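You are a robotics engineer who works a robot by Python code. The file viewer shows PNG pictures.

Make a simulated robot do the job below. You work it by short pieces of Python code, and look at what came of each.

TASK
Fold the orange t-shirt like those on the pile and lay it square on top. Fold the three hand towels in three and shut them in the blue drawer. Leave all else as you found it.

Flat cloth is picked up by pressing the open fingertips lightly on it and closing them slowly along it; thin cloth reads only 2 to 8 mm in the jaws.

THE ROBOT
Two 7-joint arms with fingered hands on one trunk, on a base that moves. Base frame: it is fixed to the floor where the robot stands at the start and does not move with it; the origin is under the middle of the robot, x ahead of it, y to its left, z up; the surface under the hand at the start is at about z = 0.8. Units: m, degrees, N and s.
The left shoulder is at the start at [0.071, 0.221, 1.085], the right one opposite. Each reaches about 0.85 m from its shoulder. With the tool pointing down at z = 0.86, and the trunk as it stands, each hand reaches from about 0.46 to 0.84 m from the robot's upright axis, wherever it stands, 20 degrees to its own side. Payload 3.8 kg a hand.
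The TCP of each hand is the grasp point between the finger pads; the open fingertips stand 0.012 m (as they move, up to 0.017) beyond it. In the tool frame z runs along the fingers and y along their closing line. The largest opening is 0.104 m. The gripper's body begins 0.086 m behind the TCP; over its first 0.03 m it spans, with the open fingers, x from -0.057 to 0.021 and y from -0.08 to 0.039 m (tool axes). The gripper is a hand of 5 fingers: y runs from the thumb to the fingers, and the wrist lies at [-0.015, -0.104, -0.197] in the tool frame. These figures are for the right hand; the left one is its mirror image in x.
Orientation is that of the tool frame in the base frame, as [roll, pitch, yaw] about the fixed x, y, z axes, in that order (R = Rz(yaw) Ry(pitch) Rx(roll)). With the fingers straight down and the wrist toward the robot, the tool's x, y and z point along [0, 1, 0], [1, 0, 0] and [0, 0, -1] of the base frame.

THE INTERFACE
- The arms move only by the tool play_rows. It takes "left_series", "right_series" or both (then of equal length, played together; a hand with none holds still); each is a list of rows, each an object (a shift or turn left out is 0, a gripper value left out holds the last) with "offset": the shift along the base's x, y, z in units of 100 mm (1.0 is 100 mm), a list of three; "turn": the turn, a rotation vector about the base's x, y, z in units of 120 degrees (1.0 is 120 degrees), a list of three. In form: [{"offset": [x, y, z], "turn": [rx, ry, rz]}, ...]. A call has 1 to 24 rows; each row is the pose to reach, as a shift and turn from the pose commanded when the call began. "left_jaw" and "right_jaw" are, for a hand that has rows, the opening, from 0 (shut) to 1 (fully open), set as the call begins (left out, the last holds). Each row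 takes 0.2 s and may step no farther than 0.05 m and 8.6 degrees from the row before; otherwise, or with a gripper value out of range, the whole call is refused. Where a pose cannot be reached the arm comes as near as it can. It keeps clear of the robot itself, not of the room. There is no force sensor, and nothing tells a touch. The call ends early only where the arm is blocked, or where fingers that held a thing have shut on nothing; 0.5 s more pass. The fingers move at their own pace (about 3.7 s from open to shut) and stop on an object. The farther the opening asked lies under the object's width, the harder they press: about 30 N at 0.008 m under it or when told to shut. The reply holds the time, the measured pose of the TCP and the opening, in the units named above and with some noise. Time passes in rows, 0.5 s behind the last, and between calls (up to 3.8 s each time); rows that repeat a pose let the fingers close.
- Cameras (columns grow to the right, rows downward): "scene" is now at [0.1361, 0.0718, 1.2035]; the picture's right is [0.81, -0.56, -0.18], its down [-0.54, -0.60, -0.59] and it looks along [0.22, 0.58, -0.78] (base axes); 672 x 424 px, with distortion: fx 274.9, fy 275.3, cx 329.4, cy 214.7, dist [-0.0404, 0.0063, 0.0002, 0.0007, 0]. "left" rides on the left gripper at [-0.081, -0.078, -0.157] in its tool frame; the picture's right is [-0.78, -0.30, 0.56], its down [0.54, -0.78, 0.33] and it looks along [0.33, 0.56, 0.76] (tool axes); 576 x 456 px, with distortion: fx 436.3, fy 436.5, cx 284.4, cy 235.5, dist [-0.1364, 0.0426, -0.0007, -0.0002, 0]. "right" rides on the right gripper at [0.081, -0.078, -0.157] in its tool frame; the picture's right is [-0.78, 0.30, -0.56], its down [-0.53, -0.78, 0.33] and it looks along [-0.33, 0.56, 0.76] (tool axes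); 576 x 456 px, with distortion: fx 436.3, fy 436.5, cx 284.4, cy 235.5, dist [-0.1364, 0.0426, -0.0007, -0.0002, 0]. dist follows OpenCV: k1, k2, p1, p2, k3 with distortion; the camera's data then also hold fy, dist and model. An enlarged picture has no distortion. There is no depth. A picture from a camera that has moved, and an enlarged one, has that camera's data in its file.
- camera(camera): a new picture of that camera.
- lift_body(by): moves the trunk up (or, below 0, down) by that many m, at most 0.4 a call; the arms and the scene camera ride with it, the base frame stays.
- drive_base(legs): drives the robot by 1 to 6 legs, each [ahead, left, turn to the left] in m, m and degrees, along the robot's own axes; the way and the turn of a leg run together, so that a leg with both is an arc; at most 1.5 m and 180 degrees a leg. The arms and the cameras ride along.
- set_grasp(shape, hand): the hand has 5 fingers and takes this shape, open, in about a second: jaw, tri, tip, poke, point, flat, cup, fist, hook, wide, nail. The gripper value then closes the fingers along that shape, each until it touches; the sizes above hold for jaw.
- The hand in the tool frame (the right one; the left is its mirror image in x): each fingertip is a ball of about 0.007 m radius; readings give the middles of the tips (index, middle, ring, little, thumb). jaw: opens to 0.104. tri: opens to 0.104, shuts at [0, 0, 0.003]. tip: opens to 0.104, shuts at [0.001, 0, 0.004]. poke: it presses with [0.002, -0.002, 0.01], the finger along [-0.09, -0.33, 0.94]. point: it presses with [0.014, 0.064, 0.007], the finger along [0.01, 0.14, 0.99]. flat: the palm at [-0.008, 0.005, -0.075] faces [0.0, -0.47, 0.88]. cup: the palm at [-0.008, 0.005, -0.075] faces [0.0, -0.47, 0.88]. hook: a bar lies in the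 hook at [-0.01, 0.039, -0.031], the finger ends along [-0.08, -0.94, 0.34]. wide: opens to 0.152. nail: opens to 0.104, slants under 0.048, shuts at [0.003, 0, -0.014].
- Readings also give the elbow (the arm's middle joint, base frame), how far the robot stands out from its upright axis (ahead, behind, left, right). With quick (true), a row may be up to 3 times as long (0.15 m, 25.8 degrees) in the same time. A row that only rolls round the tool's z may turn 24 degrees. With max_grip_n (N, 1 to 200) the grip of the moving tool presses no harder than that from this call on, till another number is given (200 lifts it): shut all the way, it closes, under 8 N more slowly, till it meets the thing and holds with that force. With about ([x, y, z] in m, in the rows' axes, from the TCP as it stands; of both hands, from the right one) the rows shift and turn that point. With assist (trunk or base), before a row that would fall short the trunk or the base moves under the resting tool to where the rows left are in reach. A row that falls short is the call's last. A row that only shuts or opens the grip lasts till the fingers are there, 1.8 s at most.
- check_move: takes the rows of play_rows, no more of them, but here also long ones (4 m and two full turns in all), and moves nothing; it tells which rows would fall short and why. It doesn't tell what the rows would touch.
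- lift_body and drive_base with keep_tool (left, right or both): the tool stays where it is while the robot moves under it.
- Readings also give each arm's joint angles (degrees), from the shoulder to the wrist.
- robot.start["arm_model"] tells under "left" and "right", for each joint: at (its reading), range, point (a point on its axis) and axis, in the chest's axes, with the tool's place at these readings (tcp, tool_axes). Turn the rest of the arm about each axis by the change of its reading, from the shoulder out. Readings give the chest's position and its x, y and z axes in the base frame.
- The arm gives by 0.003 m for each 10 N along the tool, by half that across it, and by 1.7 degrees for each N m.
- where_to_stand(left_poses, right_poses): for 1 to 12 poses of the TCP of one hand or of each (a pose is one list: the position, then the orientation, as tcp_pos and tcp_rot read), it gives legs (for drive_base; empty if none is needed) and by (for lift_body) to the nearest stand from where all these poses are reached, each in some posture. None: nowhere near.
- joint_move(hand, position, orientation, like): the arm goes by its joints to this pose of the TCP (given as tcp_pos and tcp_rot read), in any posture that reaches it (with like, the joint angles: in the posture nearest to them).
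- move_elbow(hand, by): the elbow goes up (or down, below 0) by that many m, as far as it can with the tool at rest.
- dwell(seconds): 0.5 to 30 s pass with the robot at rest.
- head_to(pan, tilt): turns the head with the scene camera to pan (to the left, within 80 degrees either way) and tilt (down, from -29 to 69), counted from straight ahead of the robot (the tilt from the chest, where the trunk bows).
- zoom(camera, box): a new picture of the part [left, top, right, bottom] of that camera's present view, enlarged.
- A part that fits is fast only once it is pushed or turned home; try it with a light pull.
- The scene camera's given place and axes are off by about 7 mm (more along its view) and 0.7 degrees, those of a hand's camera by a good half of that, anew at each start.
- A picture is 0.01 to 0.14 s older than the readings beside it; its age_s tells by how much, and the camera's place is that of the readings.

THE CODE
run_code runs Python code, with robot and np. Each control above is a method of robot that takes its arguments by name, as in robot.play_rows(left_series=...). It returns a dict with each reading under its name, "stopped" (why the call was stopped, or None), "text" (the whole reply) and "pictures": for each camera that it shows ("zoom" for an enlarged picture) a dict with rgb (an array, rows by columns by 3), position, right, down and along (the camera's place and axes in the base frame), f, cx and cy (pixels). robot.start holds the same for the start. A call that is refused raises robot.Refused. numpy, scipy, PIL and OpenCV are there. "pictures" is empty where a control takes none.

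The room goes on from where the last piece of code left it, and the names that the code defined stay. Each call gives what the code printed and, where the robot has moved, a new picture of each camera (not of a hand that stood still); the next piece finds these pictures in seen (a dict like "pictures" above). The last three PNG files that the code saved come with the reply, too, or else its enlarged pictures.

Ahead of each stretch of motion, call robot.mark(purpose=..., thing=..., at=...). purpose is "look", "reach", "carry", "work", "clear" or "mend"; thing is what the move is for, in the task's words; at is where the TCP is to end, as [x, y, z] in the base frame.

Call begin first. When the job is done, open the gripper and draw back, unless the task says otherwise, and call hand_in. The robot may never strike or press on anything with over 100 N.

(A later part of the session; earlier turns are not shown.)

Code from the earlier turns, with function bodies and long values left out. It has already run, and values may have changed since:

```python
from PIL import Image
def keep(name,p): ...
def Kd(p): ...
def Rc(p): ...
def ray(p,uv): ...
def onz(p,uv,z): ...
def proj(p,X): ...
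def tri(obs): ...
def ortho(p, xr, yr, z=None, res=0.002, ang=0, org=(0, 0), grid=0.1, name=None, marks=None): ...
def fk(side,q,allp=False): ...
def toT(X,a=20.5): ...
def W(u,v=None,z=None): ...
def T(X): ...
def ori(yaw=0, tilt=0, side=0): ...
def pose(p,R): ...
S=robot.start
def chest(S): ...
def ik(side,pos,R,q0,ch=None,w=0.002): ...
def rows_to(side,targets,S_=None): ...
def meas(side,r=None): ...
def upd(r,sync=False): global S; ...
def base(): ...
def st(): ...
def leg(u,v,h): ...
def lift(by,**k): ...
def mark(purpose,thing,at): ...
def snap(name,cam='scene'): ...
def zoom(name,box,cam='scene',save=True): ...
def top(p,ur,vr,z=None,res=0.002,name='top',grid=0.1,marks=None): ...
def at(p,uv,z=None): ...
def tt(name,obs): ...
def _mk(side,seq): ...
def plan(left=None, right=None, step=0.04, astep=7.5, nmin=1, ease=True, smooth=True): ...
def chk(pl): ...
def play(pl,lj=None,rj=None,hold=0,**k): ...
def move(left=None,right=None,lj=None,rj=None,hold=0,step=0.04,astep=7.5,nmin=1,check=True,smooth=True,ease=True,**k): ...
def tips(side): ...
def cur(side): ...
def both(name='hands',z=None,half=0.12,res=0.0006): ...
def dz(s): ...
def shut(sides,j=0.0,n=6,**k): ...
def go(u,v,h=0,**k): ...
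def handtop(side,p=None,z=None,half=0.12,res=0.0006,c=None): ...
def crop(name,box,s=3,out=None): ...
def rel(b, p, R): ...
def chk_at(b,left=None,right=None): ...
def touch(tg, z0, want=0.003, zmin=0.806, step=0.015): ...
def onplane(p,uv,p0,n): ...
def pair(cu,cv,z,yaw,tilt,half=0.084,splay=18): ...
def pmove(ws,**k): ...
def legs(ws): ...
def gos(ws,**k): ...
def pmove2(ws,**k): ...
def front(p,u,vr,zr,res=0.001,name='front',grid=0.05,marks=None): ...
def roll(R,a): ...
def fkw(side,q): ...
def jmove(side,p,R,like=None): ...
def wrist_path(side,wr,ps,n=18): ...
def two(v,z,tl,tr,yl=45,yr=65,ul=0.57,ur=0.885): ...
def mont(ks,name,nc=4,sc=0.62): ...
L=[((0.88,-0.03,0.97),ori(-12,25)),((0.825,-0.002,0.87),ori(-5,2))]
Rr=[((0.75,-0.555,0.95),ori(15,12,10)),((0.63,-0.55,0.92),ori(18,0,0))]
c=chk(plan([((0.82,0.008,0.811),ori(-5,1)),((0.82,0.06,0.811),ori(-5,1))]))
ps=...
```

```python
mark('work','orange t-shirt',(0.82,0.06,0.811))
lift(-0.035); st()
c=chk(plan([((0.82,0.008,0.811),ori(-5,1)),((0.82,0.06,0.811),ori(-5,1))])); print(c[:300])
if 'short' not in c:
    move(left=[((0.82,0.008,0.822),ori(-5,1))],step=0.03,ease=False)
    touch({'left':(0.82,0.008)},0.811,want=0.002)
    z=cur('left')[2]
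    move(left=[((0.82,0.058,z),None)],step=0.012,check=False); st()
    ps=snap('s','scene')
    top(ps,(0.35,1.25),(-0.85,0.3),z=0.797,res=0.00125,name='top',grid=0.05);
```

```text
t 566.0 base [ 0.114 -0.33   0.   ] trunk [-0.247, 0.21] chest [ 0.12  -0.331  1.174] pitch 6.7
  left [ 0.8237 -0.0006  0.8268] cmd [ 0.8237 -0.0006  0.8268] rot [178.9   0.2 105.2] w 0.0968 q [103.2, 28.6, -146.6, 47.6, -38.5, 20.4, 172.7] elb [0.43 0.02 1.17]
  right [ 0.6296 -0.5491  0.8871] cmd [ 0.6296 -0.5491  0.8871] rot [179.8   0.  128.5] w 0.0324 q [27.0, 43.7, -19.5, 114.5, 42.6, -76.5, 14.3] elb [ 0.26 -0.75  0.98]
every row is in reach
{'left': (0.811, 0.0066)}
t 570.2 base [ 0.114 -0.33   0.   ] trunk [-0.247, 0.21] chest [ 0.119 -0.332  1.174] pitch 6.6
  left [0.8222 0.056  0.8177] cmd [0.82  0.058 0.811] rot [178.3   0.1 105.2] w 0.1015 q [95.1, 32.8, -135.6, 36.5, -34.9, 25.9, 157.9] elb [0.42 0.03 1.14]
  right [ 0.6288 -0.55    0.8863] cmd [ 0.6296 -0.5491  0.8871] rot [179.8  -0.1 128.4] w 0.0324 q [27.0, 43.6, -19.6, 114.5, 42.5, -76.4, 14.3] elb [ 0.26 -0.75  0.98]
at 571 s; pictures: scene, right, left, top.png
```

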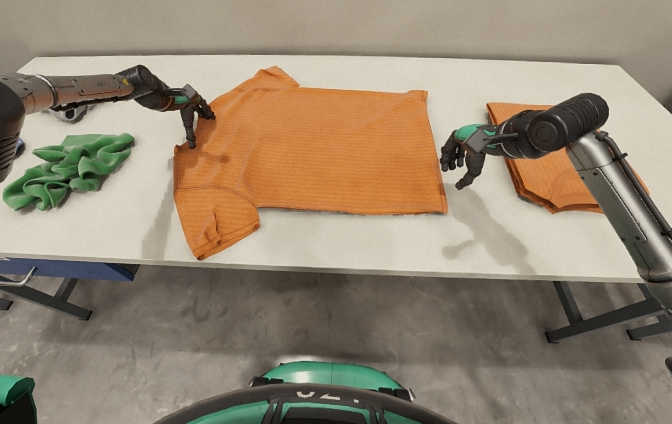

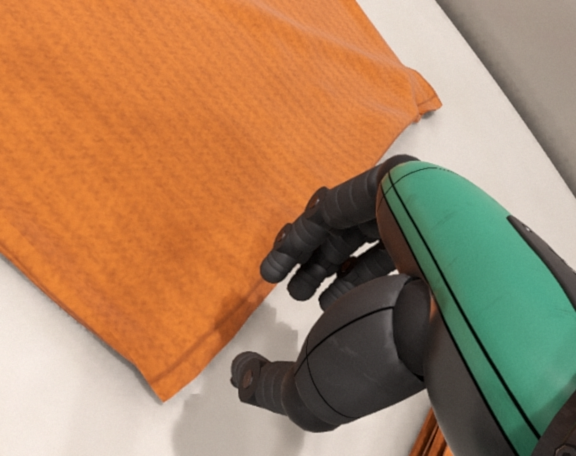

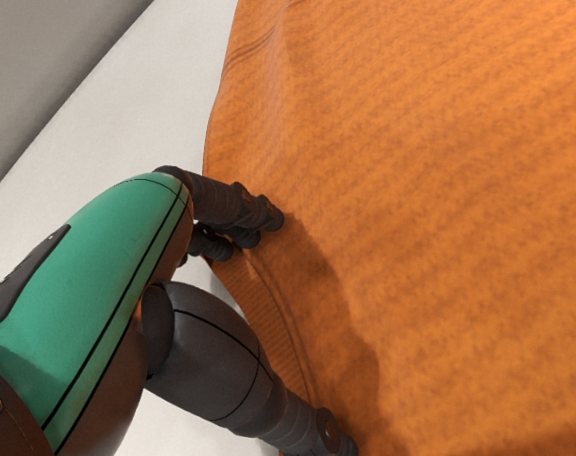

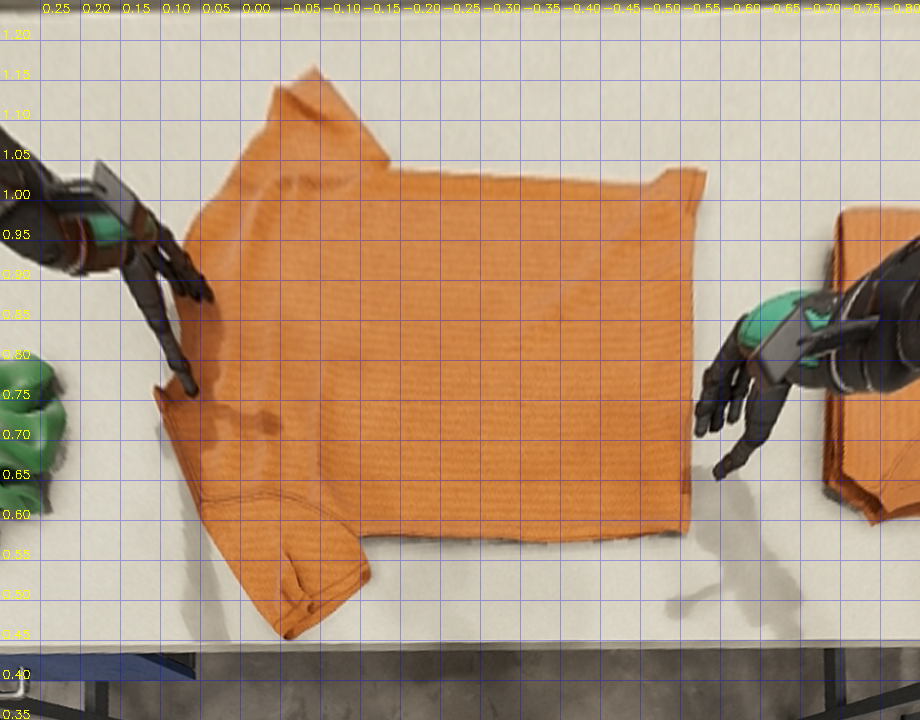

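```python
mark('work','orange t-shirt',(0.80,-0.57,0.812))
c=chk(plan(None,[((0.80,-0.53,0.812),ori(10,0)),((0.80,-0.57,0.812),ori(10,0))])); print(c[:200])
move(left=[((0.82,0.058,0.8125),None),((0.82,0.058,0.8135),None)],right=[((0.75,-0.535,0.87),ori(13,0)),((0.80,-0.528,0.828),ori(10,0))],step=0.03,check=False)
touch({'right':(0.80,-0.528)},0.8125,want=0.0025)
z=cur('right')[2]
move(right=[((0.80,-0.563,z),None)],step=0.009,check=False); st()
ps=snap('s','scene')
top(ps,(0.35,1.25),(-0.85,0.3),z=0.797,res=0.00125,name='top',grid=0.05);
```

```text
every row is in reach
{'right': (0.8125, 0.0038)}
t 576.2 base [ 0.114 -0.33   0.   ] trunk [-0.247, 0.21] chest [ 0.12  -0.331  1.174] pitch 6.6
  left [0.821  0.0577 0.8174] cmd [0.82   0.058  0.8135] rot [178.4   0.1 105.2] w 0.0976 q [95.5, 33.1, -136.0, 37.4, -35.2, 25.6, 158.2] elb [0.42 0.03 1.14]
  right [ 0.8011 -0.5603  0.8159] cmd [ 0.8    -0.563   0.8125] rot [179.6  -0.3 120.3] w 0.0295 q [52.4, 22.2, -29.5, 61.1, 34.4, -59.6, 3.0] elb [ 0.38 -0.65  1.  ]
at 577 s; pictures: scene, right, left, top.png
```

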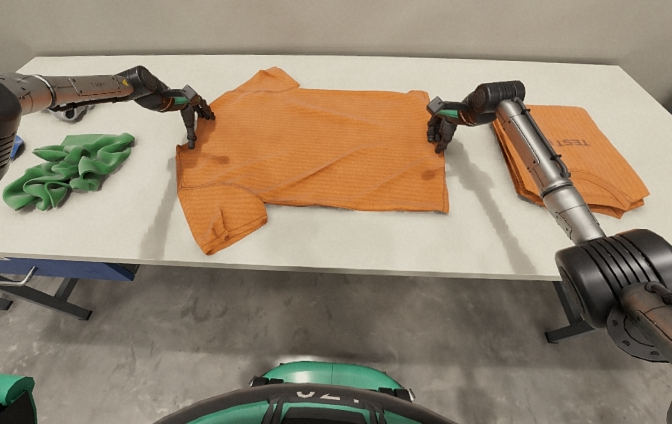

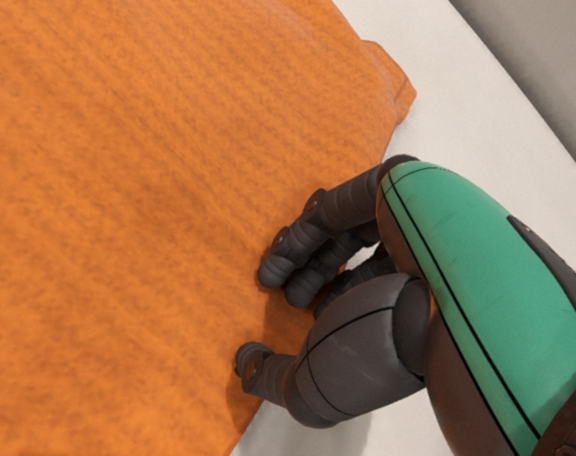

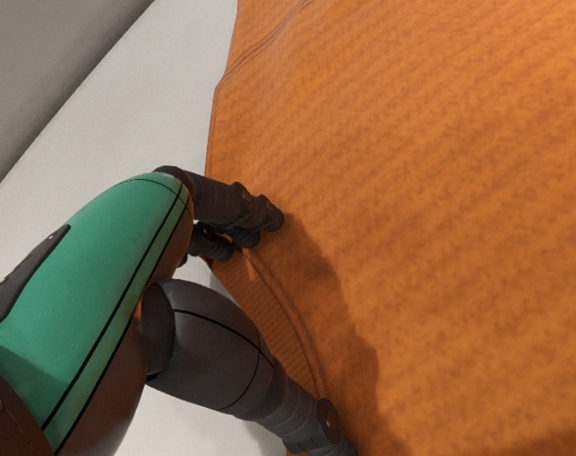

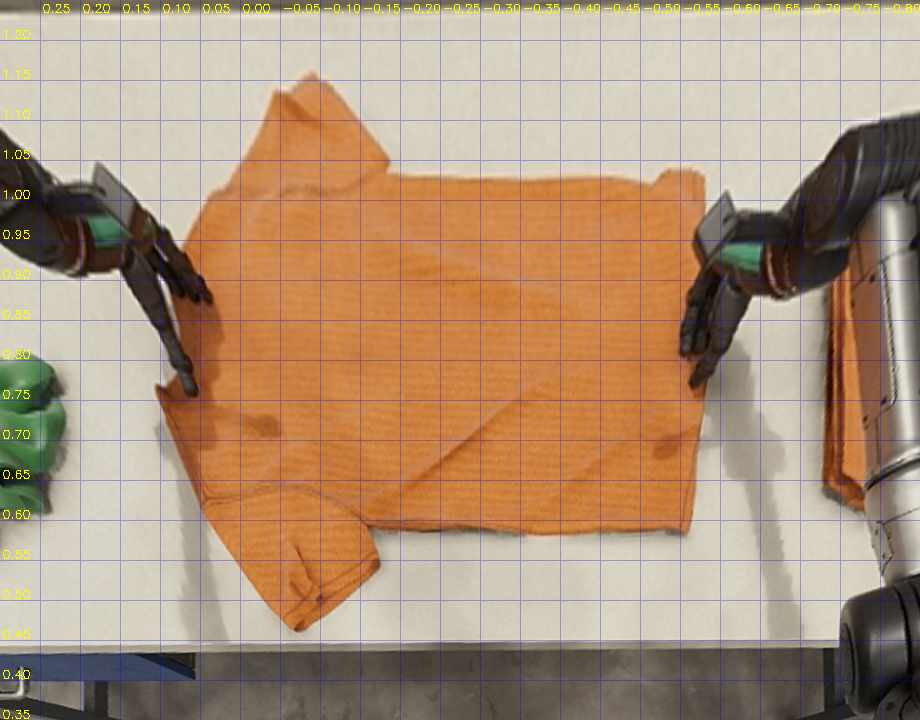

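```python
mark('reach','orange t-shirt',(0.612,-0.535,0.813))
move(right=[((0.795,-0.56,0.85),ori(10,0)),((0.70,-0.545,0.875),ori(14,0)),((0.615,-0.535,0.85),ori(16,0))],step=0.03)
st(); pr=snap('r','right')
Image.fromarray(handtop('right',z=0.805,half=0.12,res=0.0004)).save('ht.png')
```

```text
t 580.2 base [ 0.114 -0.33   0.   ] trunk [-0.247, 0.21] chest [ 0.12  -0.331  1.175] pitch 6.6
  left [0.8212 0.0576 0.8179] cmd [0.82   0.058  0.8135] rot [178.3   0.  105.2] w 0.0961 q [95.5, 33.1, -136.0, 37.3, -35.2, 25.6, 158.1] elb [0.42 0.03 1.14]
  right [ 0.6144 -0.5345  0.8486] cmd [ 0.615 -0.535  0.85 ] rot [-179.9    0.1  125.9] w 0.0338 q [22.3, 42.5, -22.4, 115.9, 35.6, -73.3, 19.4] elb [ 0.25 -0.74  0.96]
at 581 s; pictures: scene, right, left, ht.png
```

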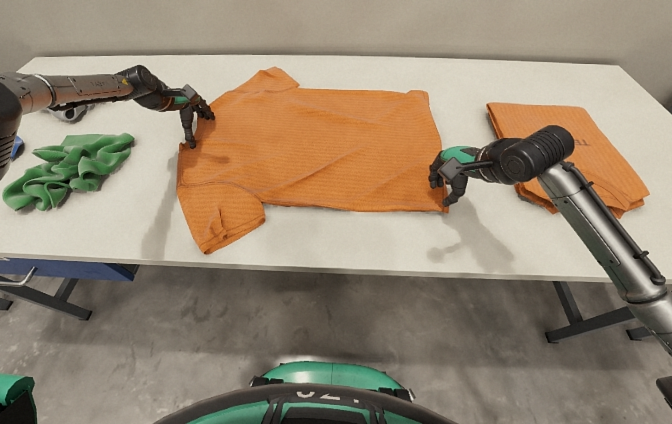

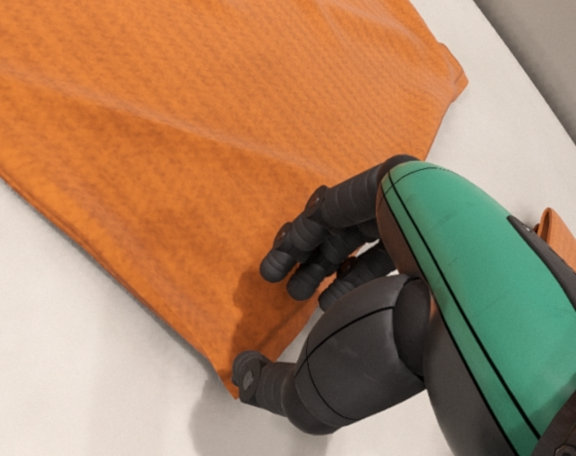

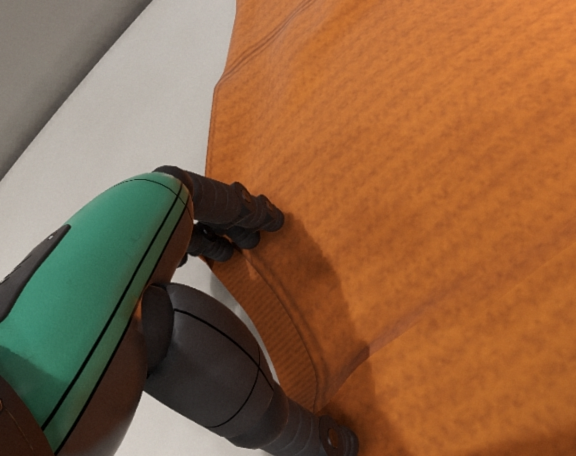

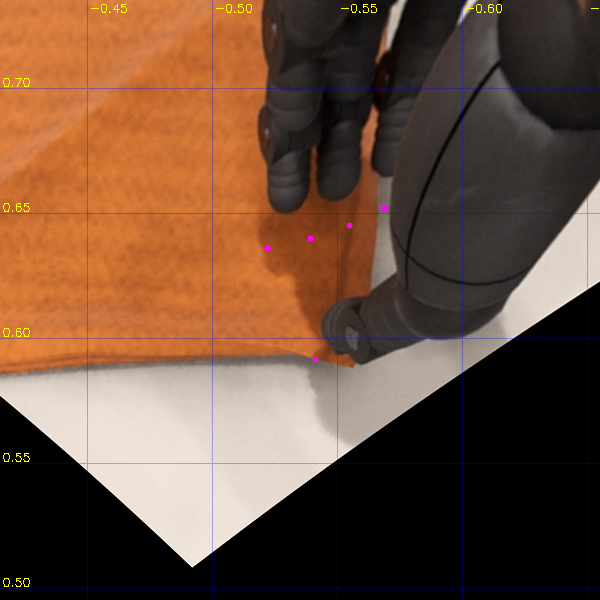

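```python
touch({'right':(0.617,-0.528)},0.812,want=0.003)
shut(['right'],0.0,n=7)
mark('work','orange t-shirt',(0.60,-0.55,0.825))
move(right=[((0.612,-0.533,0.822),None),((0.602,-0.552,0.824),None)],step=0.012,check=False)
mark('reach','orange t-shirt',(0.50,-0.06,0.815))
move(left=[((0.81,0.055,0.90),None)],lj=0.32,step=0.03,check=False)
st(); ps=snap('s','scene')
top(ps,(0.35,1.25),(-0.85,0.3),z=0.797,res=0.00125,name='top',grid=0.05);
z1=zoom('z1',(170,170,290,270))
```

```text
{'right': (0.812, 0.0024)}
t 590.7 base [ 0.114 -0.33   0.   ] trunk [-0.247, 0.21] chest [ 0.122 -0.331  1.174] pitch 6.7
  left [0.81   0.0542 0.8982] cmd [0.81  0.055 0.9  ] rot [178.9   0.1 105.2] w 0.0443 q [112.9, 38.6, -143.8, 54.1, -44.8, 27.5, 170.9] elb [0.4  0.06 1.21]
  right [ 0.6031 -0.5507  0.8218] cmd [ 0.602 -0.552  0.824] rot [-179.8    0.2  125.9] w 0.0 q [16.5, 45.3, -20.6, 116.1, 35.8, -68.1, 18.6] elb [ 0.22 -0.75  0.96]
at 591 s; pictures: scene, right, left, top.png, z1.png
```

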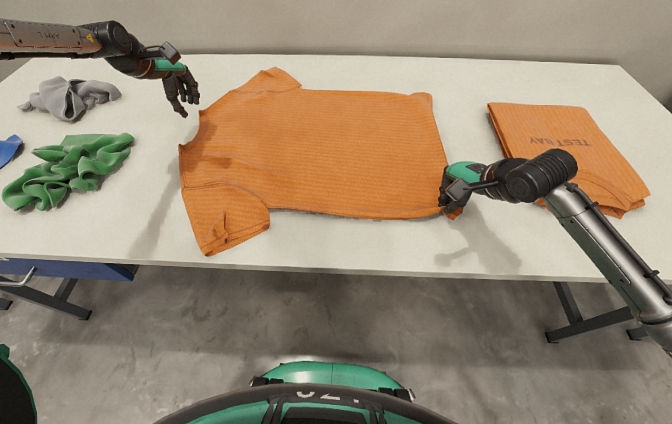

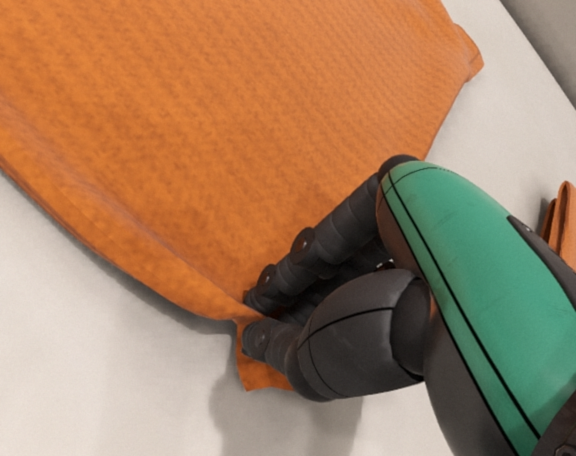

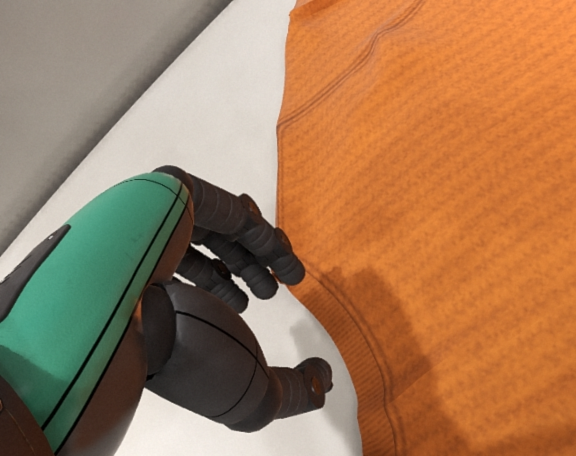

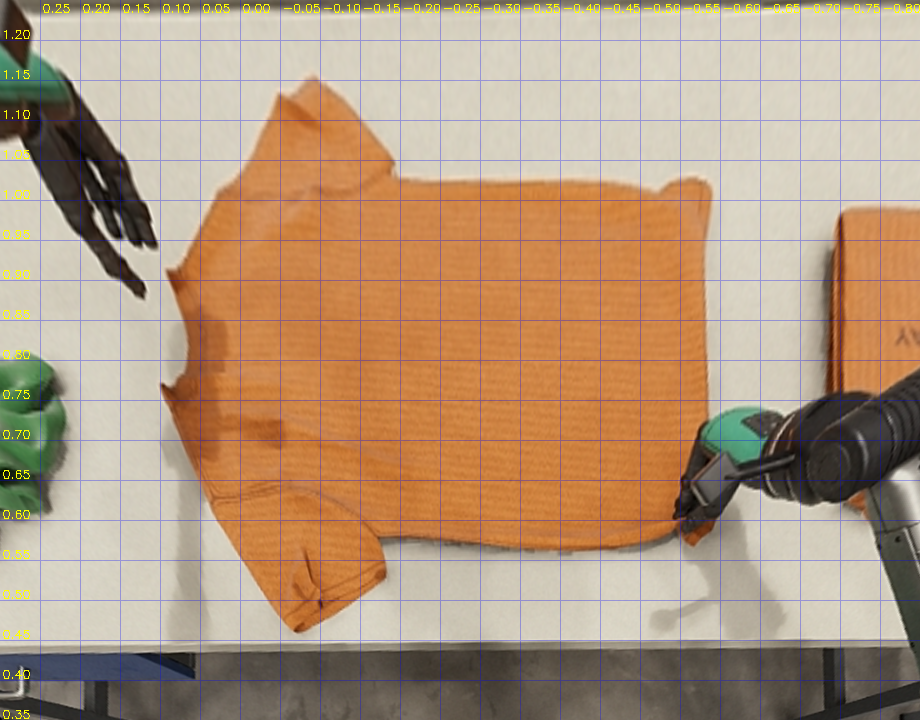

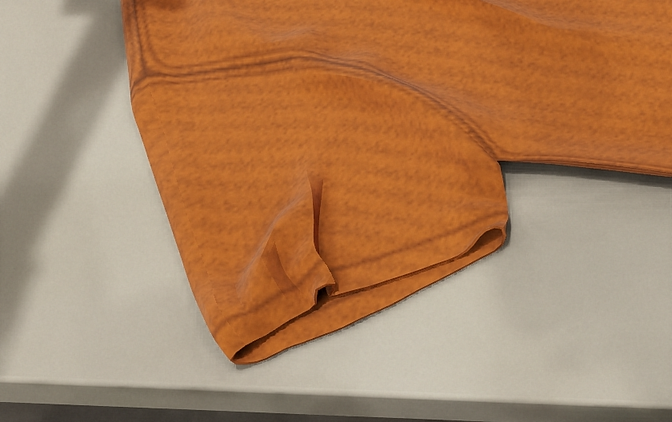

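```python
r=jmove('left',(0.505,-0.062,0.885),ori(-18,0),like=[5,40,-15,125,40,-75,15]); st()
pl_=snap('l','left')
Image.fromarray(handtop('left',z=0.805,half=0.12,res=0.0004)).save('ht.png')
```

```text
t 595.4 base [ 0.114 -0.33   0.   ] trunk [-0.247, 0.21] chest [ 0.121 -0.331  1.175] pitch 6.7
  left [ 0.5049 -0.0614  0.8848] cmd [ 0.505 -0.062  0.885] rot [-180.    -0.1   92.6] w 0.0342 q [-14.8, 51.8, 13.9, 137.9, 48.8, -71.8, 12.9] elb [0.12 0.12 1.  ]
  right [ 0.6029 -0.5507  0.8216] cmd [ 0.602 -0.552  0.824] rot [-179.8    0.2  125.9] w 0.0 q [16.4, 45.3, -20.6, 116.1, 35.8, -68.0, 18.6] elb [ 0.22 -0.75  0.96]
at 595 s; pictures: scene, left, ht.png
```

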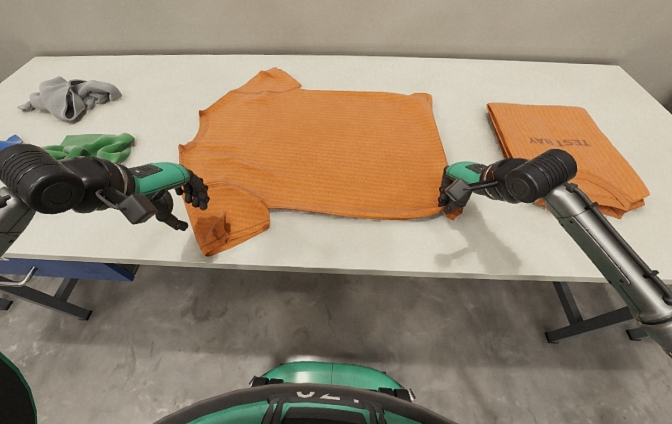

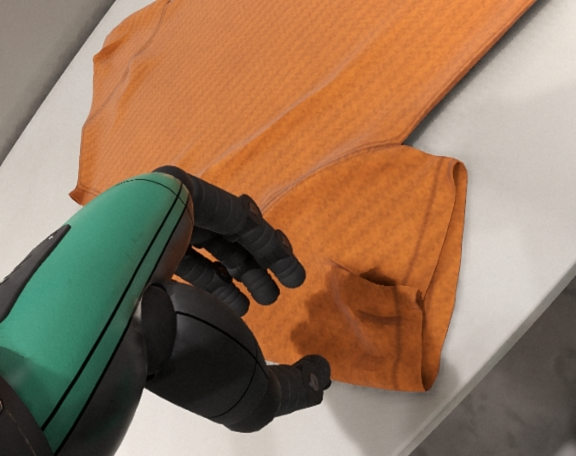

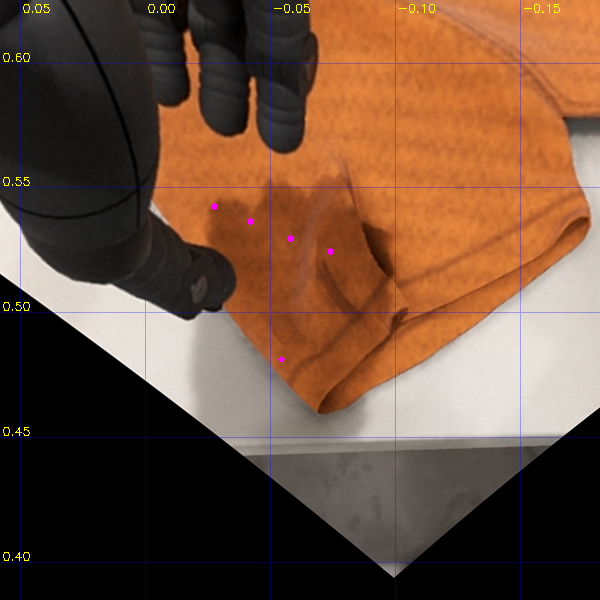

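```python
move(left=[((0.503,-0.06,0.835),None)],step=0.03,ease=False)
touch({'left':(0.503,-0.06)},0.811,want=0.003)
shut(['left'],0.0,n=7)
mark('work','orange t-shirt',(0.40,-0.06,0.83))
move(left=[((0.497,-0.058,0.828),None)],right=[((0.597,-0.553,0.826),None)],step=0.012,check=False)
go(0.015,-0.33,0); st(); ps=snap('s','scene')
top(ps,(0.3,1.2),(-0.85,0.3),z=0.797,res=0.00125,name='top',grid=0.05);
```

```text
{'left': (0.811, 0.0023)}
t 603.8 base [ 0.02  -0.329 -0.1  ] trunk [-0.247, 0.21] chest [ 0.025 -0.331  1.175] pitch 6.7
  left [ 0.4002 -0.0585  0.8279] cmd [ 0.4002 -0.0585  0.8279] rot [-179.9    0.    92. ] w 0.0 q [-20.9, 48.8, 10.6, 134.1, 43.2, -63.2, 9.0] elb [0.   0.11 0.99]
  right [ 0.4997 -0.5539  0.8243] cmd [ 0.4997 -0.5539  0.8243] rot [-179.8    0.2  125.8] w 0.0 q [15.2, 46.3, -19.7, 117.6, 36.2, -68.1, 19.0] elb [ 0.12 -0.76  0.97]
at 604 s; pictures: scene, right, left, top.png
```

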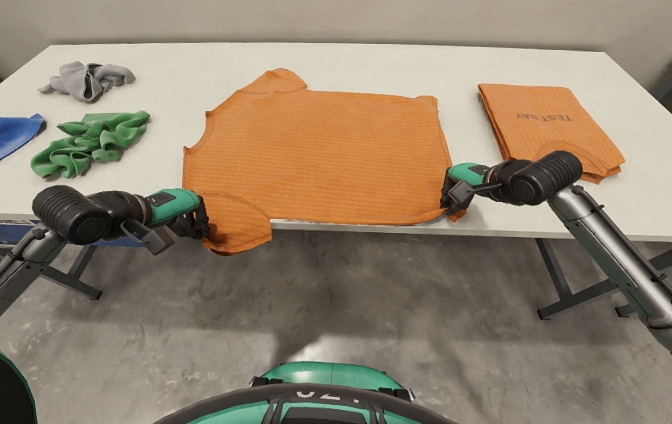

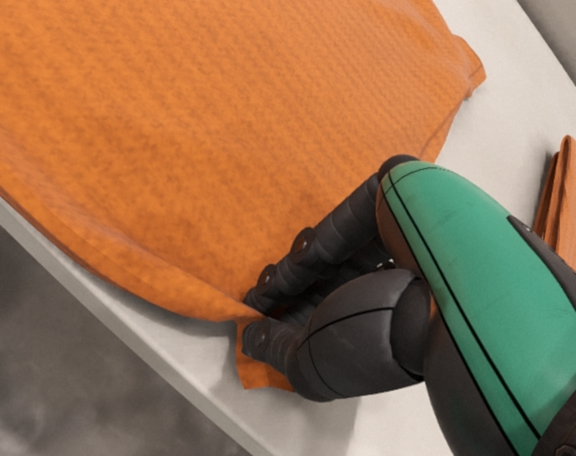

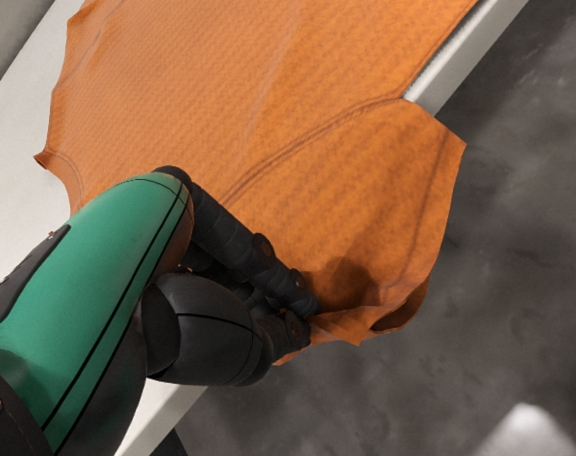

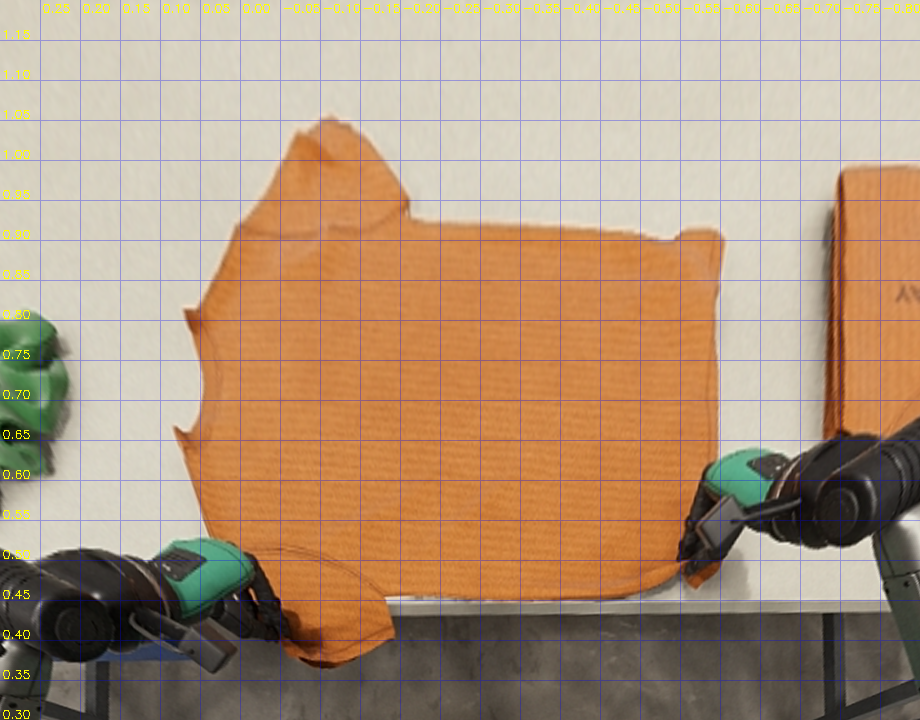

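```python
mark('work','orange t-shirt',(0.735,-0.068,0.84))
L=[((0.455,-0.059,0.912),ori(-18,4)),((0.565,-0.062,0.952),ori(-18,12)),((0.66,-0.065,0.925),ori(-18,20)),((0.722,-0.067,0.855),ori(-18,25))]
Rr=[((0.508,-0.554,0.853),ori(16,4)),((0.545,-0.555,0.872),ori(16,12)),((0.577,-0.556,0.865),ori(16,20)),((0.597,-0.557,0.845),ori(16,25))]
move(left=L,right=Rr,step=0.028); st(); ps=snap('s','scene')
top(ps,(0.3,1.2),(-0.85,0.3),z=0.80,res=0.00125,name='top',grid=0.05);
```

```text
t 607.7 base [ 0.02  -0.329 -0.1  ] trunk [-0.247, 0.21] chest [ 0.024 -0.331  1.175] pitch 6.7
  left [ 0.7217 -0.0669  0.8552] cmd [ 0.722 -0.067  0.855] rot [155.   -0.3  92.6] w 0.0 q [40.2, 30.7, -20.9, 72.3, 51.0, -36.5, -16.3] elb [0.23 0.03 0.97]
  right [ 0.5964 -0.557   0.8454] cmd [ 0.597 -0.557  0.845] rot [155.    0.2 126.4] w 0.0 q [14.6, 40.2, -17.0, 106.7, 30.4, -38.2, 12.1] elb [ 0.12 -0.73  0.95]
at 608 s; pictures: scene, right, left, top.png
```

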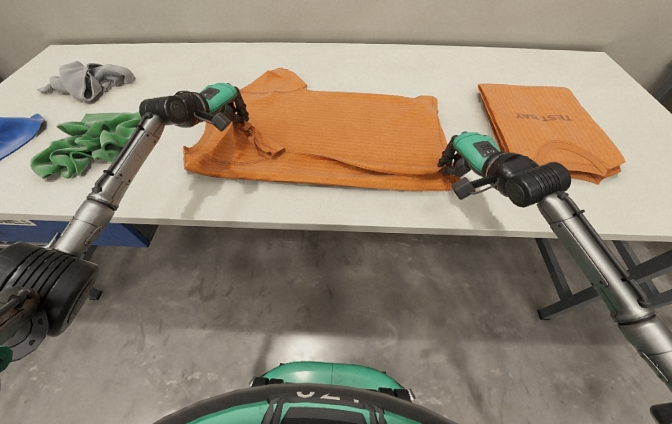

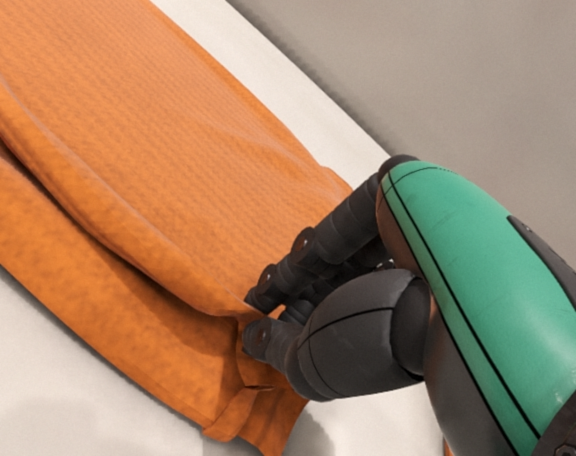

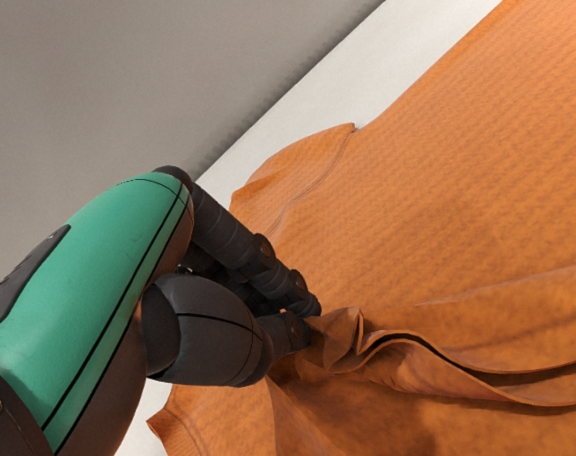

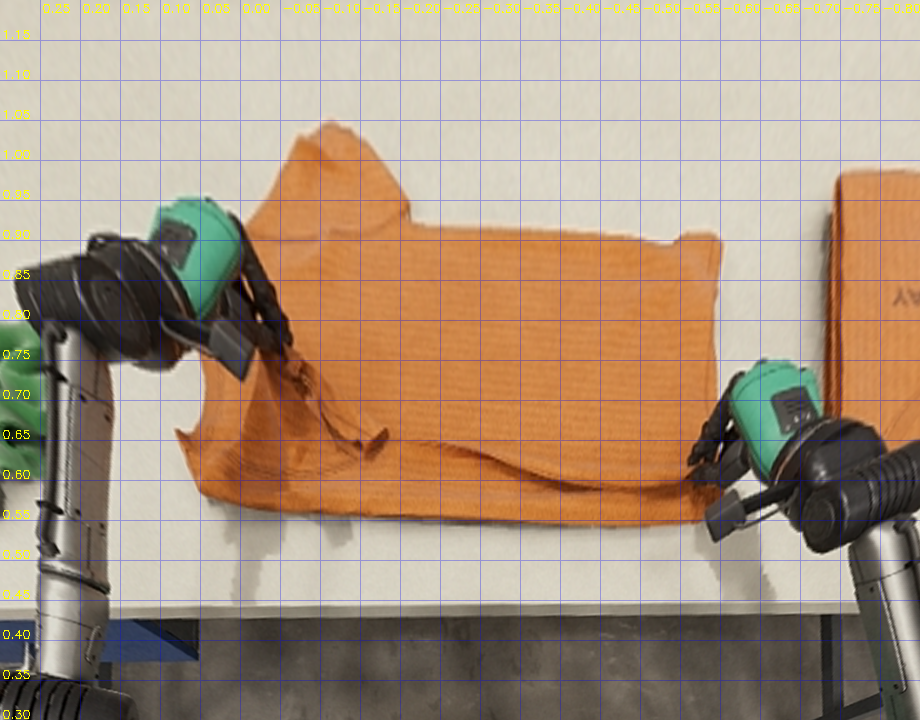

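```python
r=robot.drive_base(legs=[leg(0.17,-0.32,0)],keep_tool='both'); upd(r,True); st()
for t in (-45,-35,-28):
    L=[((0.735,-0.067,0.862),ori(-18,t))]; Rr=[((0.612,-0.56,0.852),ori(16,t))]
    c=chk(plan(L,Rr)); print(t,c[:200])
    if 'short' not in c: break
```

```text
t 611.9 base [ 0.169 -0.323 -0.1  ] trunk [-0.247, 0.21] chest [ 0.173 -0.322  1.174] pitch 6.7
  left [ 0.7213 -0.0675  0.8549] cmd [ 0.7213 -0.0675  0.8549] rot [154.8   0.   92.2] w 0.0 q [6.4, 41.8, -7.0, 110.9, 40.6, -38.5, 1.9] elb [0.24 0.09 0.95]
  right [ 0.5963 -0.5574  0.8454] cmd [ 0.5963 -0.5574  0.8454] rot [155.    0.2 126.5] w 0.0 q [-26.0, 44.8, 5.0, 134.0, 23.0, -33.2, 18.8] elb [ 0.13 -0.75  0.98]
-45 every row is in reach
at 612 s; pictures: scene
```

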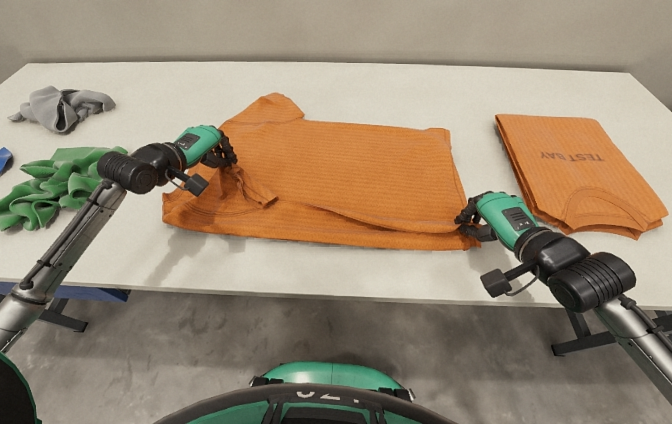

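```python
L=[((0.728,-0.067,0.865),ori(-18,-10)),((0.74,-0.067,0.855),ori(-18,-42))]; Rr=[((0.603,-0.559,0.856),ori(16,-10)),((0.615,-0.561,0.848),ori(16,-42))]
move(left=L,right=Rr,step=0.028,astep=7); st(); ps=snap('s','scene')
top(ps,(0.4,1.1),(-0.75,0.2),z=0.80,res=0.001,name='top',grid=0.05);
```

```text
t 614.4 base [ 0.169 -0.323 -0.1  ] trunk [-0.247, 0.21] chest [ 0.173 -0.322  1.175] pitch 6.7
  left [ 0.7397 -0.0669  0.8554] cmd [ 0.74  -0.067  0.855] rot [-137.8    0.    92.5] w 0.0 q [68.1, 19.4, -38.9, 46.6, 42.3, -101.7, -6.0] elb [ 0.47 -0.02  1.06]
  right [ 0.6151 -0.561   0.8481] cmd [ 0.615 -0.561  0.848] rot [-138.1    0.1  126.3] w 0.0 q [46.7, 38.2, -37.7, 92.8, 53.7, -109.1, 16.2] elb [ 0.38 -0.71  1.  ]
at 615 s; pictures: scene, right, left, top.png
```

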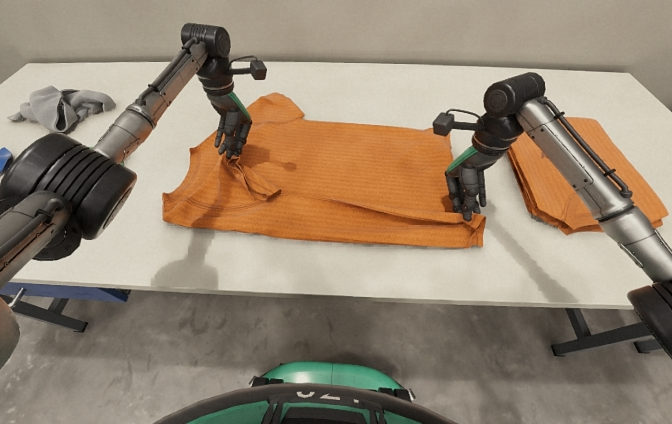

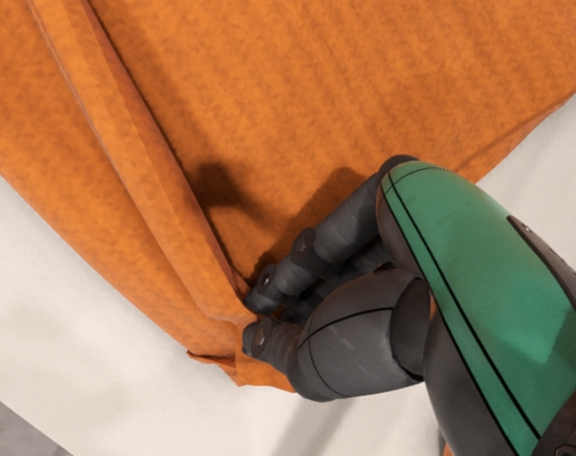

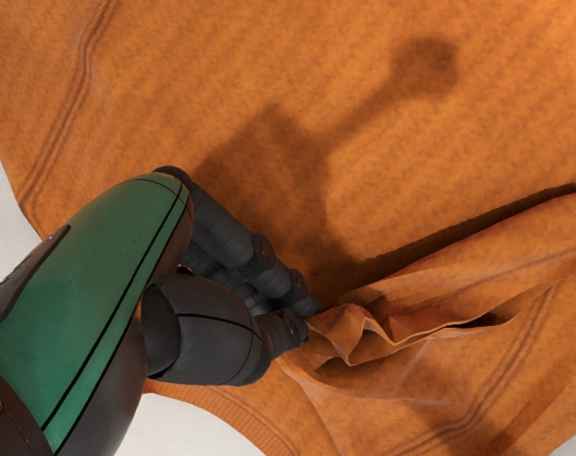

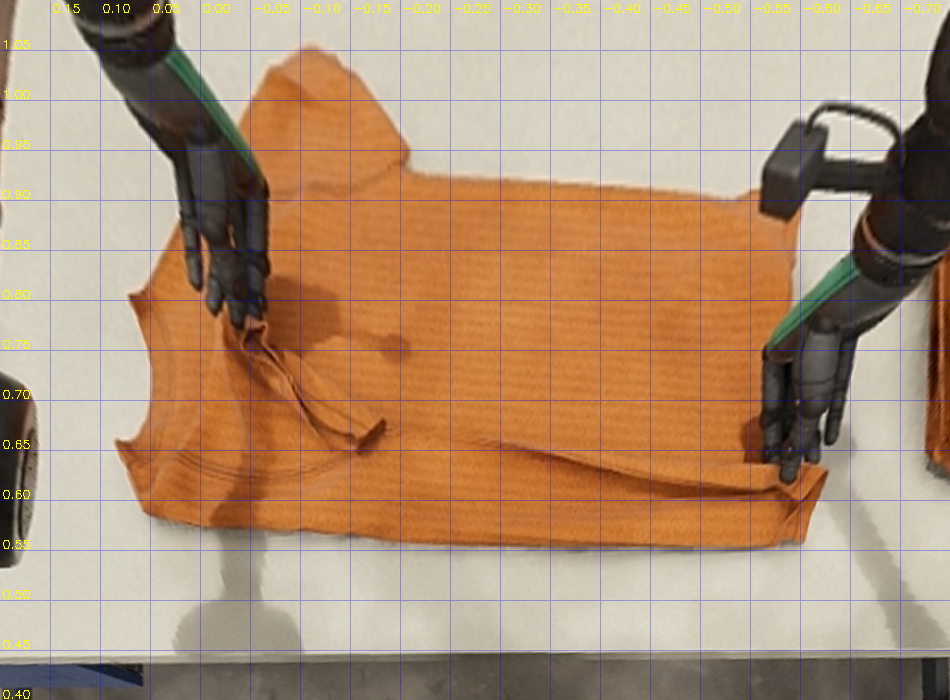

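```python
move(left=[((0.748,-0.067,0.842),None)],right=[((0.62,-0.561,0.838),None)],step=0.012)
mark('clear','orange t-shirt',(0.80,-0.08,0.93))
shut(['left','right'],0.33,n=5)
move(left=[((0.77,-0.068,0.875),ori(-18,-30)),((0.80,-0.08,0.95),ori(-18,-5))],right=[((0.65,-0.562,0.87),ori(16,-30)),((0.73,-0.57,0.95),ori(16,-5))],step=0.03)
st(); ps=snap('s','scene')
top(ps,(0.4,1.1),(-0.75,0.2),z=0.80,res=0.001,name='top',grid=0.05);
z1=zoom('z1',(150,80,500,260))
```

```text
t 619.5 base [ 0.169 -0.323 -0.1  ] trunk [-0.247, 0.21] chest [ 0.174 -0.322  1.174] pitch 6.7
  left [ 0.7999 -0.08    0.9502] cmd [ 0.8  -0.08  0.95] rot [-174.9    0.    92.5] w 0.0346 q [57.2, 30.8, -25.9, 80.2, 44.5, -85.0, 0.6] elb [0.43 0.04 1.03]
  right [ 0.7307 -0.5701  0.9499] cmd [ 0.73 -0.57  0.95] rot [-175.3    0.   126.5] w 0.0356 q [49.1, 45.5, -28.9, 100.5, 52.7, -83.8, 13.2] elb [ 0.38 -0.74  1.03]
at 619 s; pictures: scene, right, left, top.png, z1.png
```

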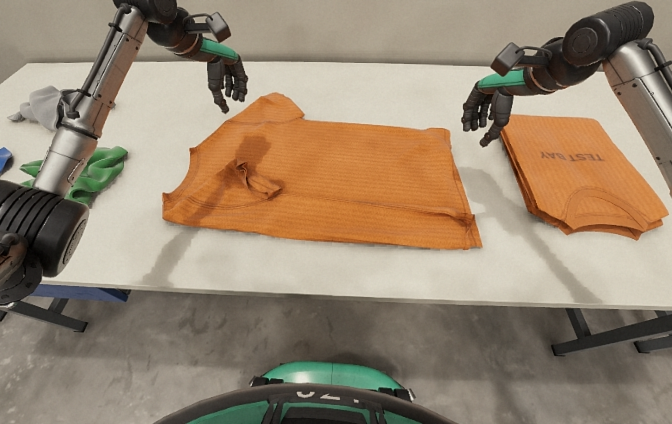

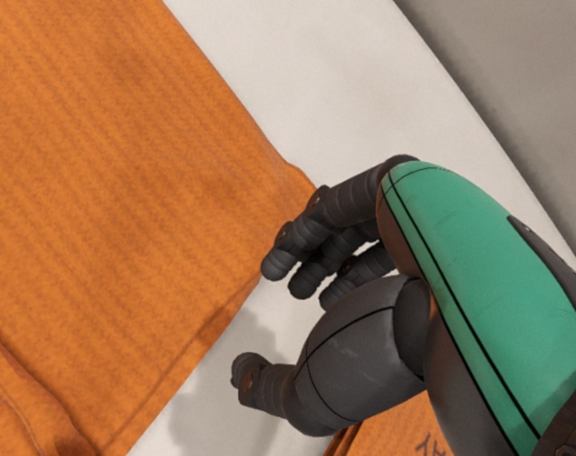

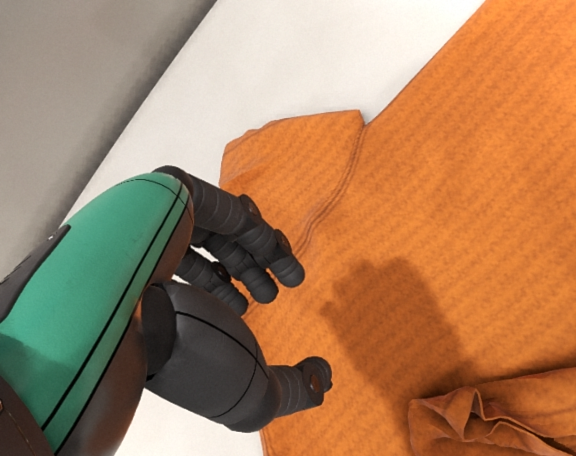

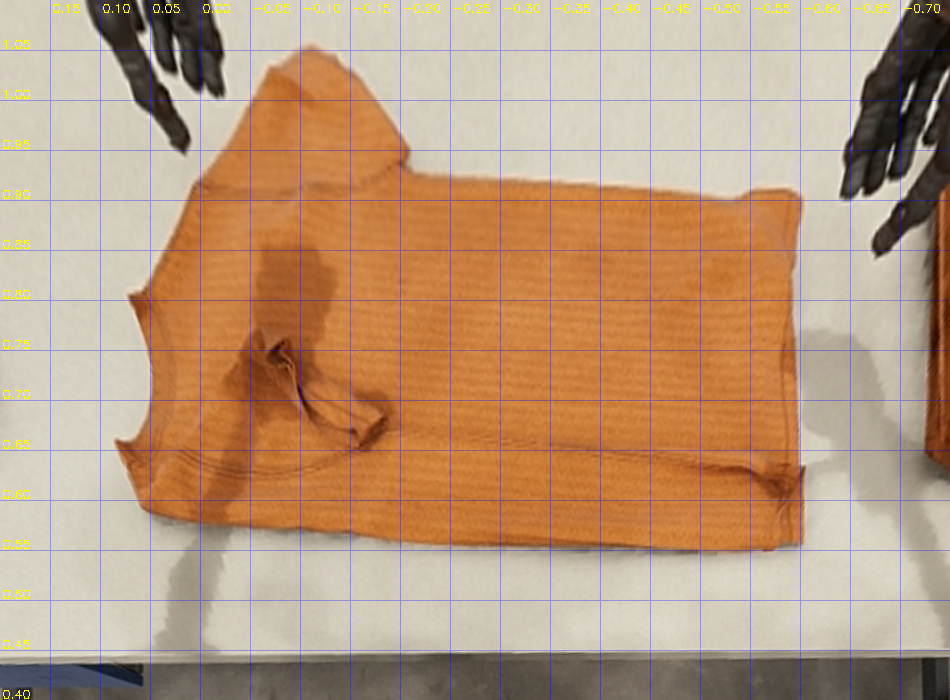

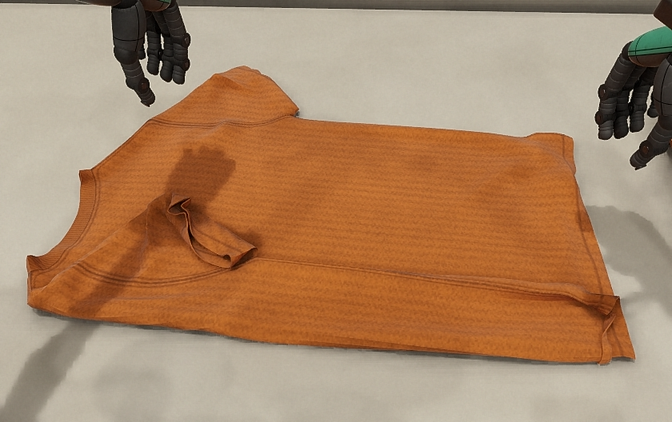

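```python
za=zoom('za',(205,145,305,215)); zb=zoom('zb',(230,80,320,135),save=False); zc=zoom('zc',(400,110,490,165),save=False); zd=zoom('zd',(425,195,505,255),save=False)
Image.fromarray(np.hstack([zb['rgb'],zc['rgb']])).save('zb.png'); Image.fromarray(zd['rgb']).save('zd.png')
```

```text
at 619 s; pictures: za.png, zb.png, zd.png
```

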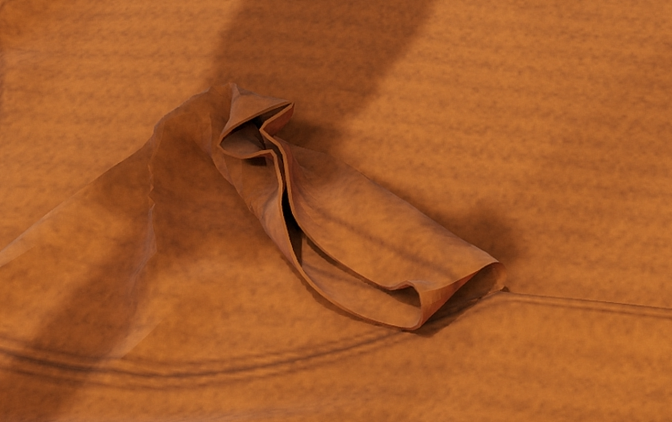

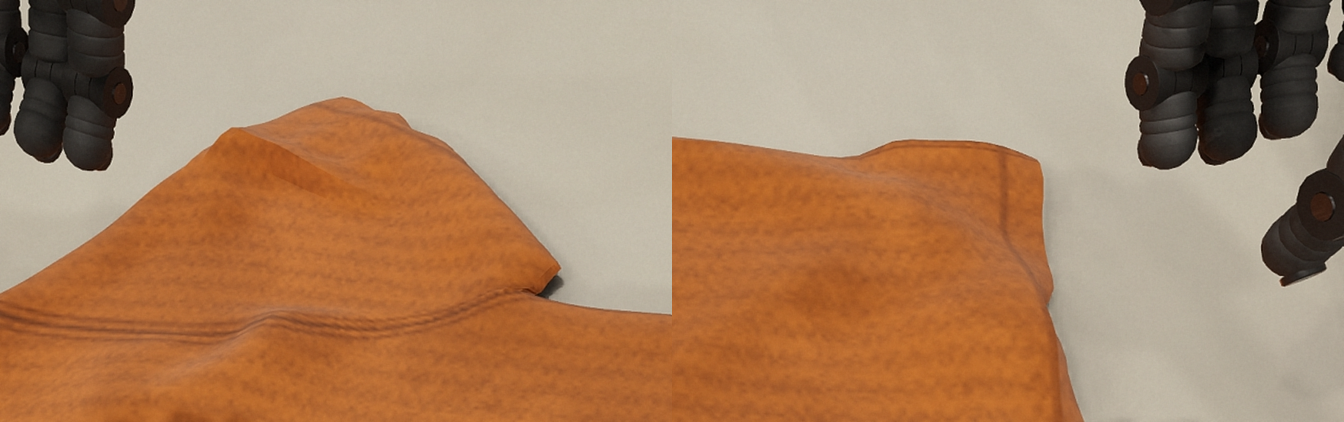

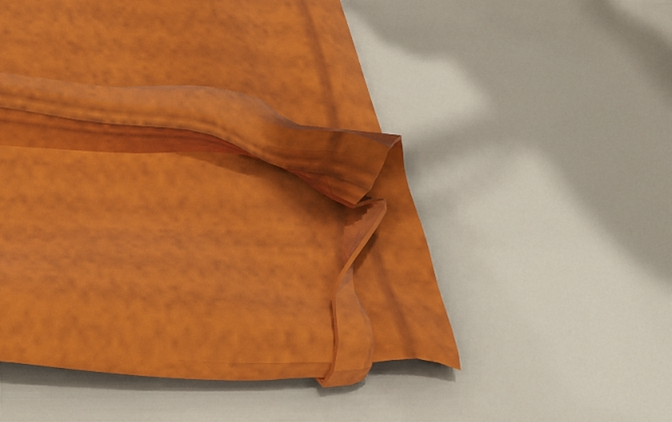

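```python
mark('work','orange t-shirt',(0.73,-0.16,0.825))
L=[((0.66,-0.07,0.90),ori(-38,-5)),((0.625,-0.075,0.85),ori(-42,-5)),((0.632,-0.082,0.826),ori(-42,-5)),((0.735,-0.172,0.824),ori(-42,-5)),((0.76,-0.185,0.87),ori(-38,-3))]
Rr=[((0.60,-0.56,0.90),ori(8,-5)),((0.555,-0.555,0.85),ori(5,-5)),((0.562,-0.555,0.825),ori(5,-5)),((0.675,-0.555,0.824),ori(5,-5)),((0.71,-0.557,0.87),ori(8,-3))]
move(left=L,right=Rr,step=0.028)
st(); ps=snap('s','scene')
top(ps,(0.4,1.1),(-0.75,0.2),z=0.80,res=0.001,name='top',grid=0.05);
z1=zoom('z1',(150,80,500,260))
```

```text
t 623.0 base [ 0.169 -0.323 -0.1  ] trunk [-0.247, 0.21] chest [ 0.173 -0.322  1.175] pitch 6.7
  left [ 0.76   -0.1844  0.8703] cmd [ 0.76  -0.185  0.87 ] rot [-176.6    0.    72.2] w 0.0346 q [46.9, 25.5, -30.3, 86.4, 46.8, -77.3, -10.5] elb [0.41 0.01 0.98]
  right [ 0.7096 -0.5573  0.8697] cmd [ 0.71  -0.557  0.87 ] rot [-177.     0.1  118.2] w 0.0356 q [36.0, 45.7, -29.7, 106.4, 40.3, -75.7, 25.5] elb [ 0.34 -0.74  1.  ]
at 623 s; pictures: scene, right, left, top.png, z1.png
```

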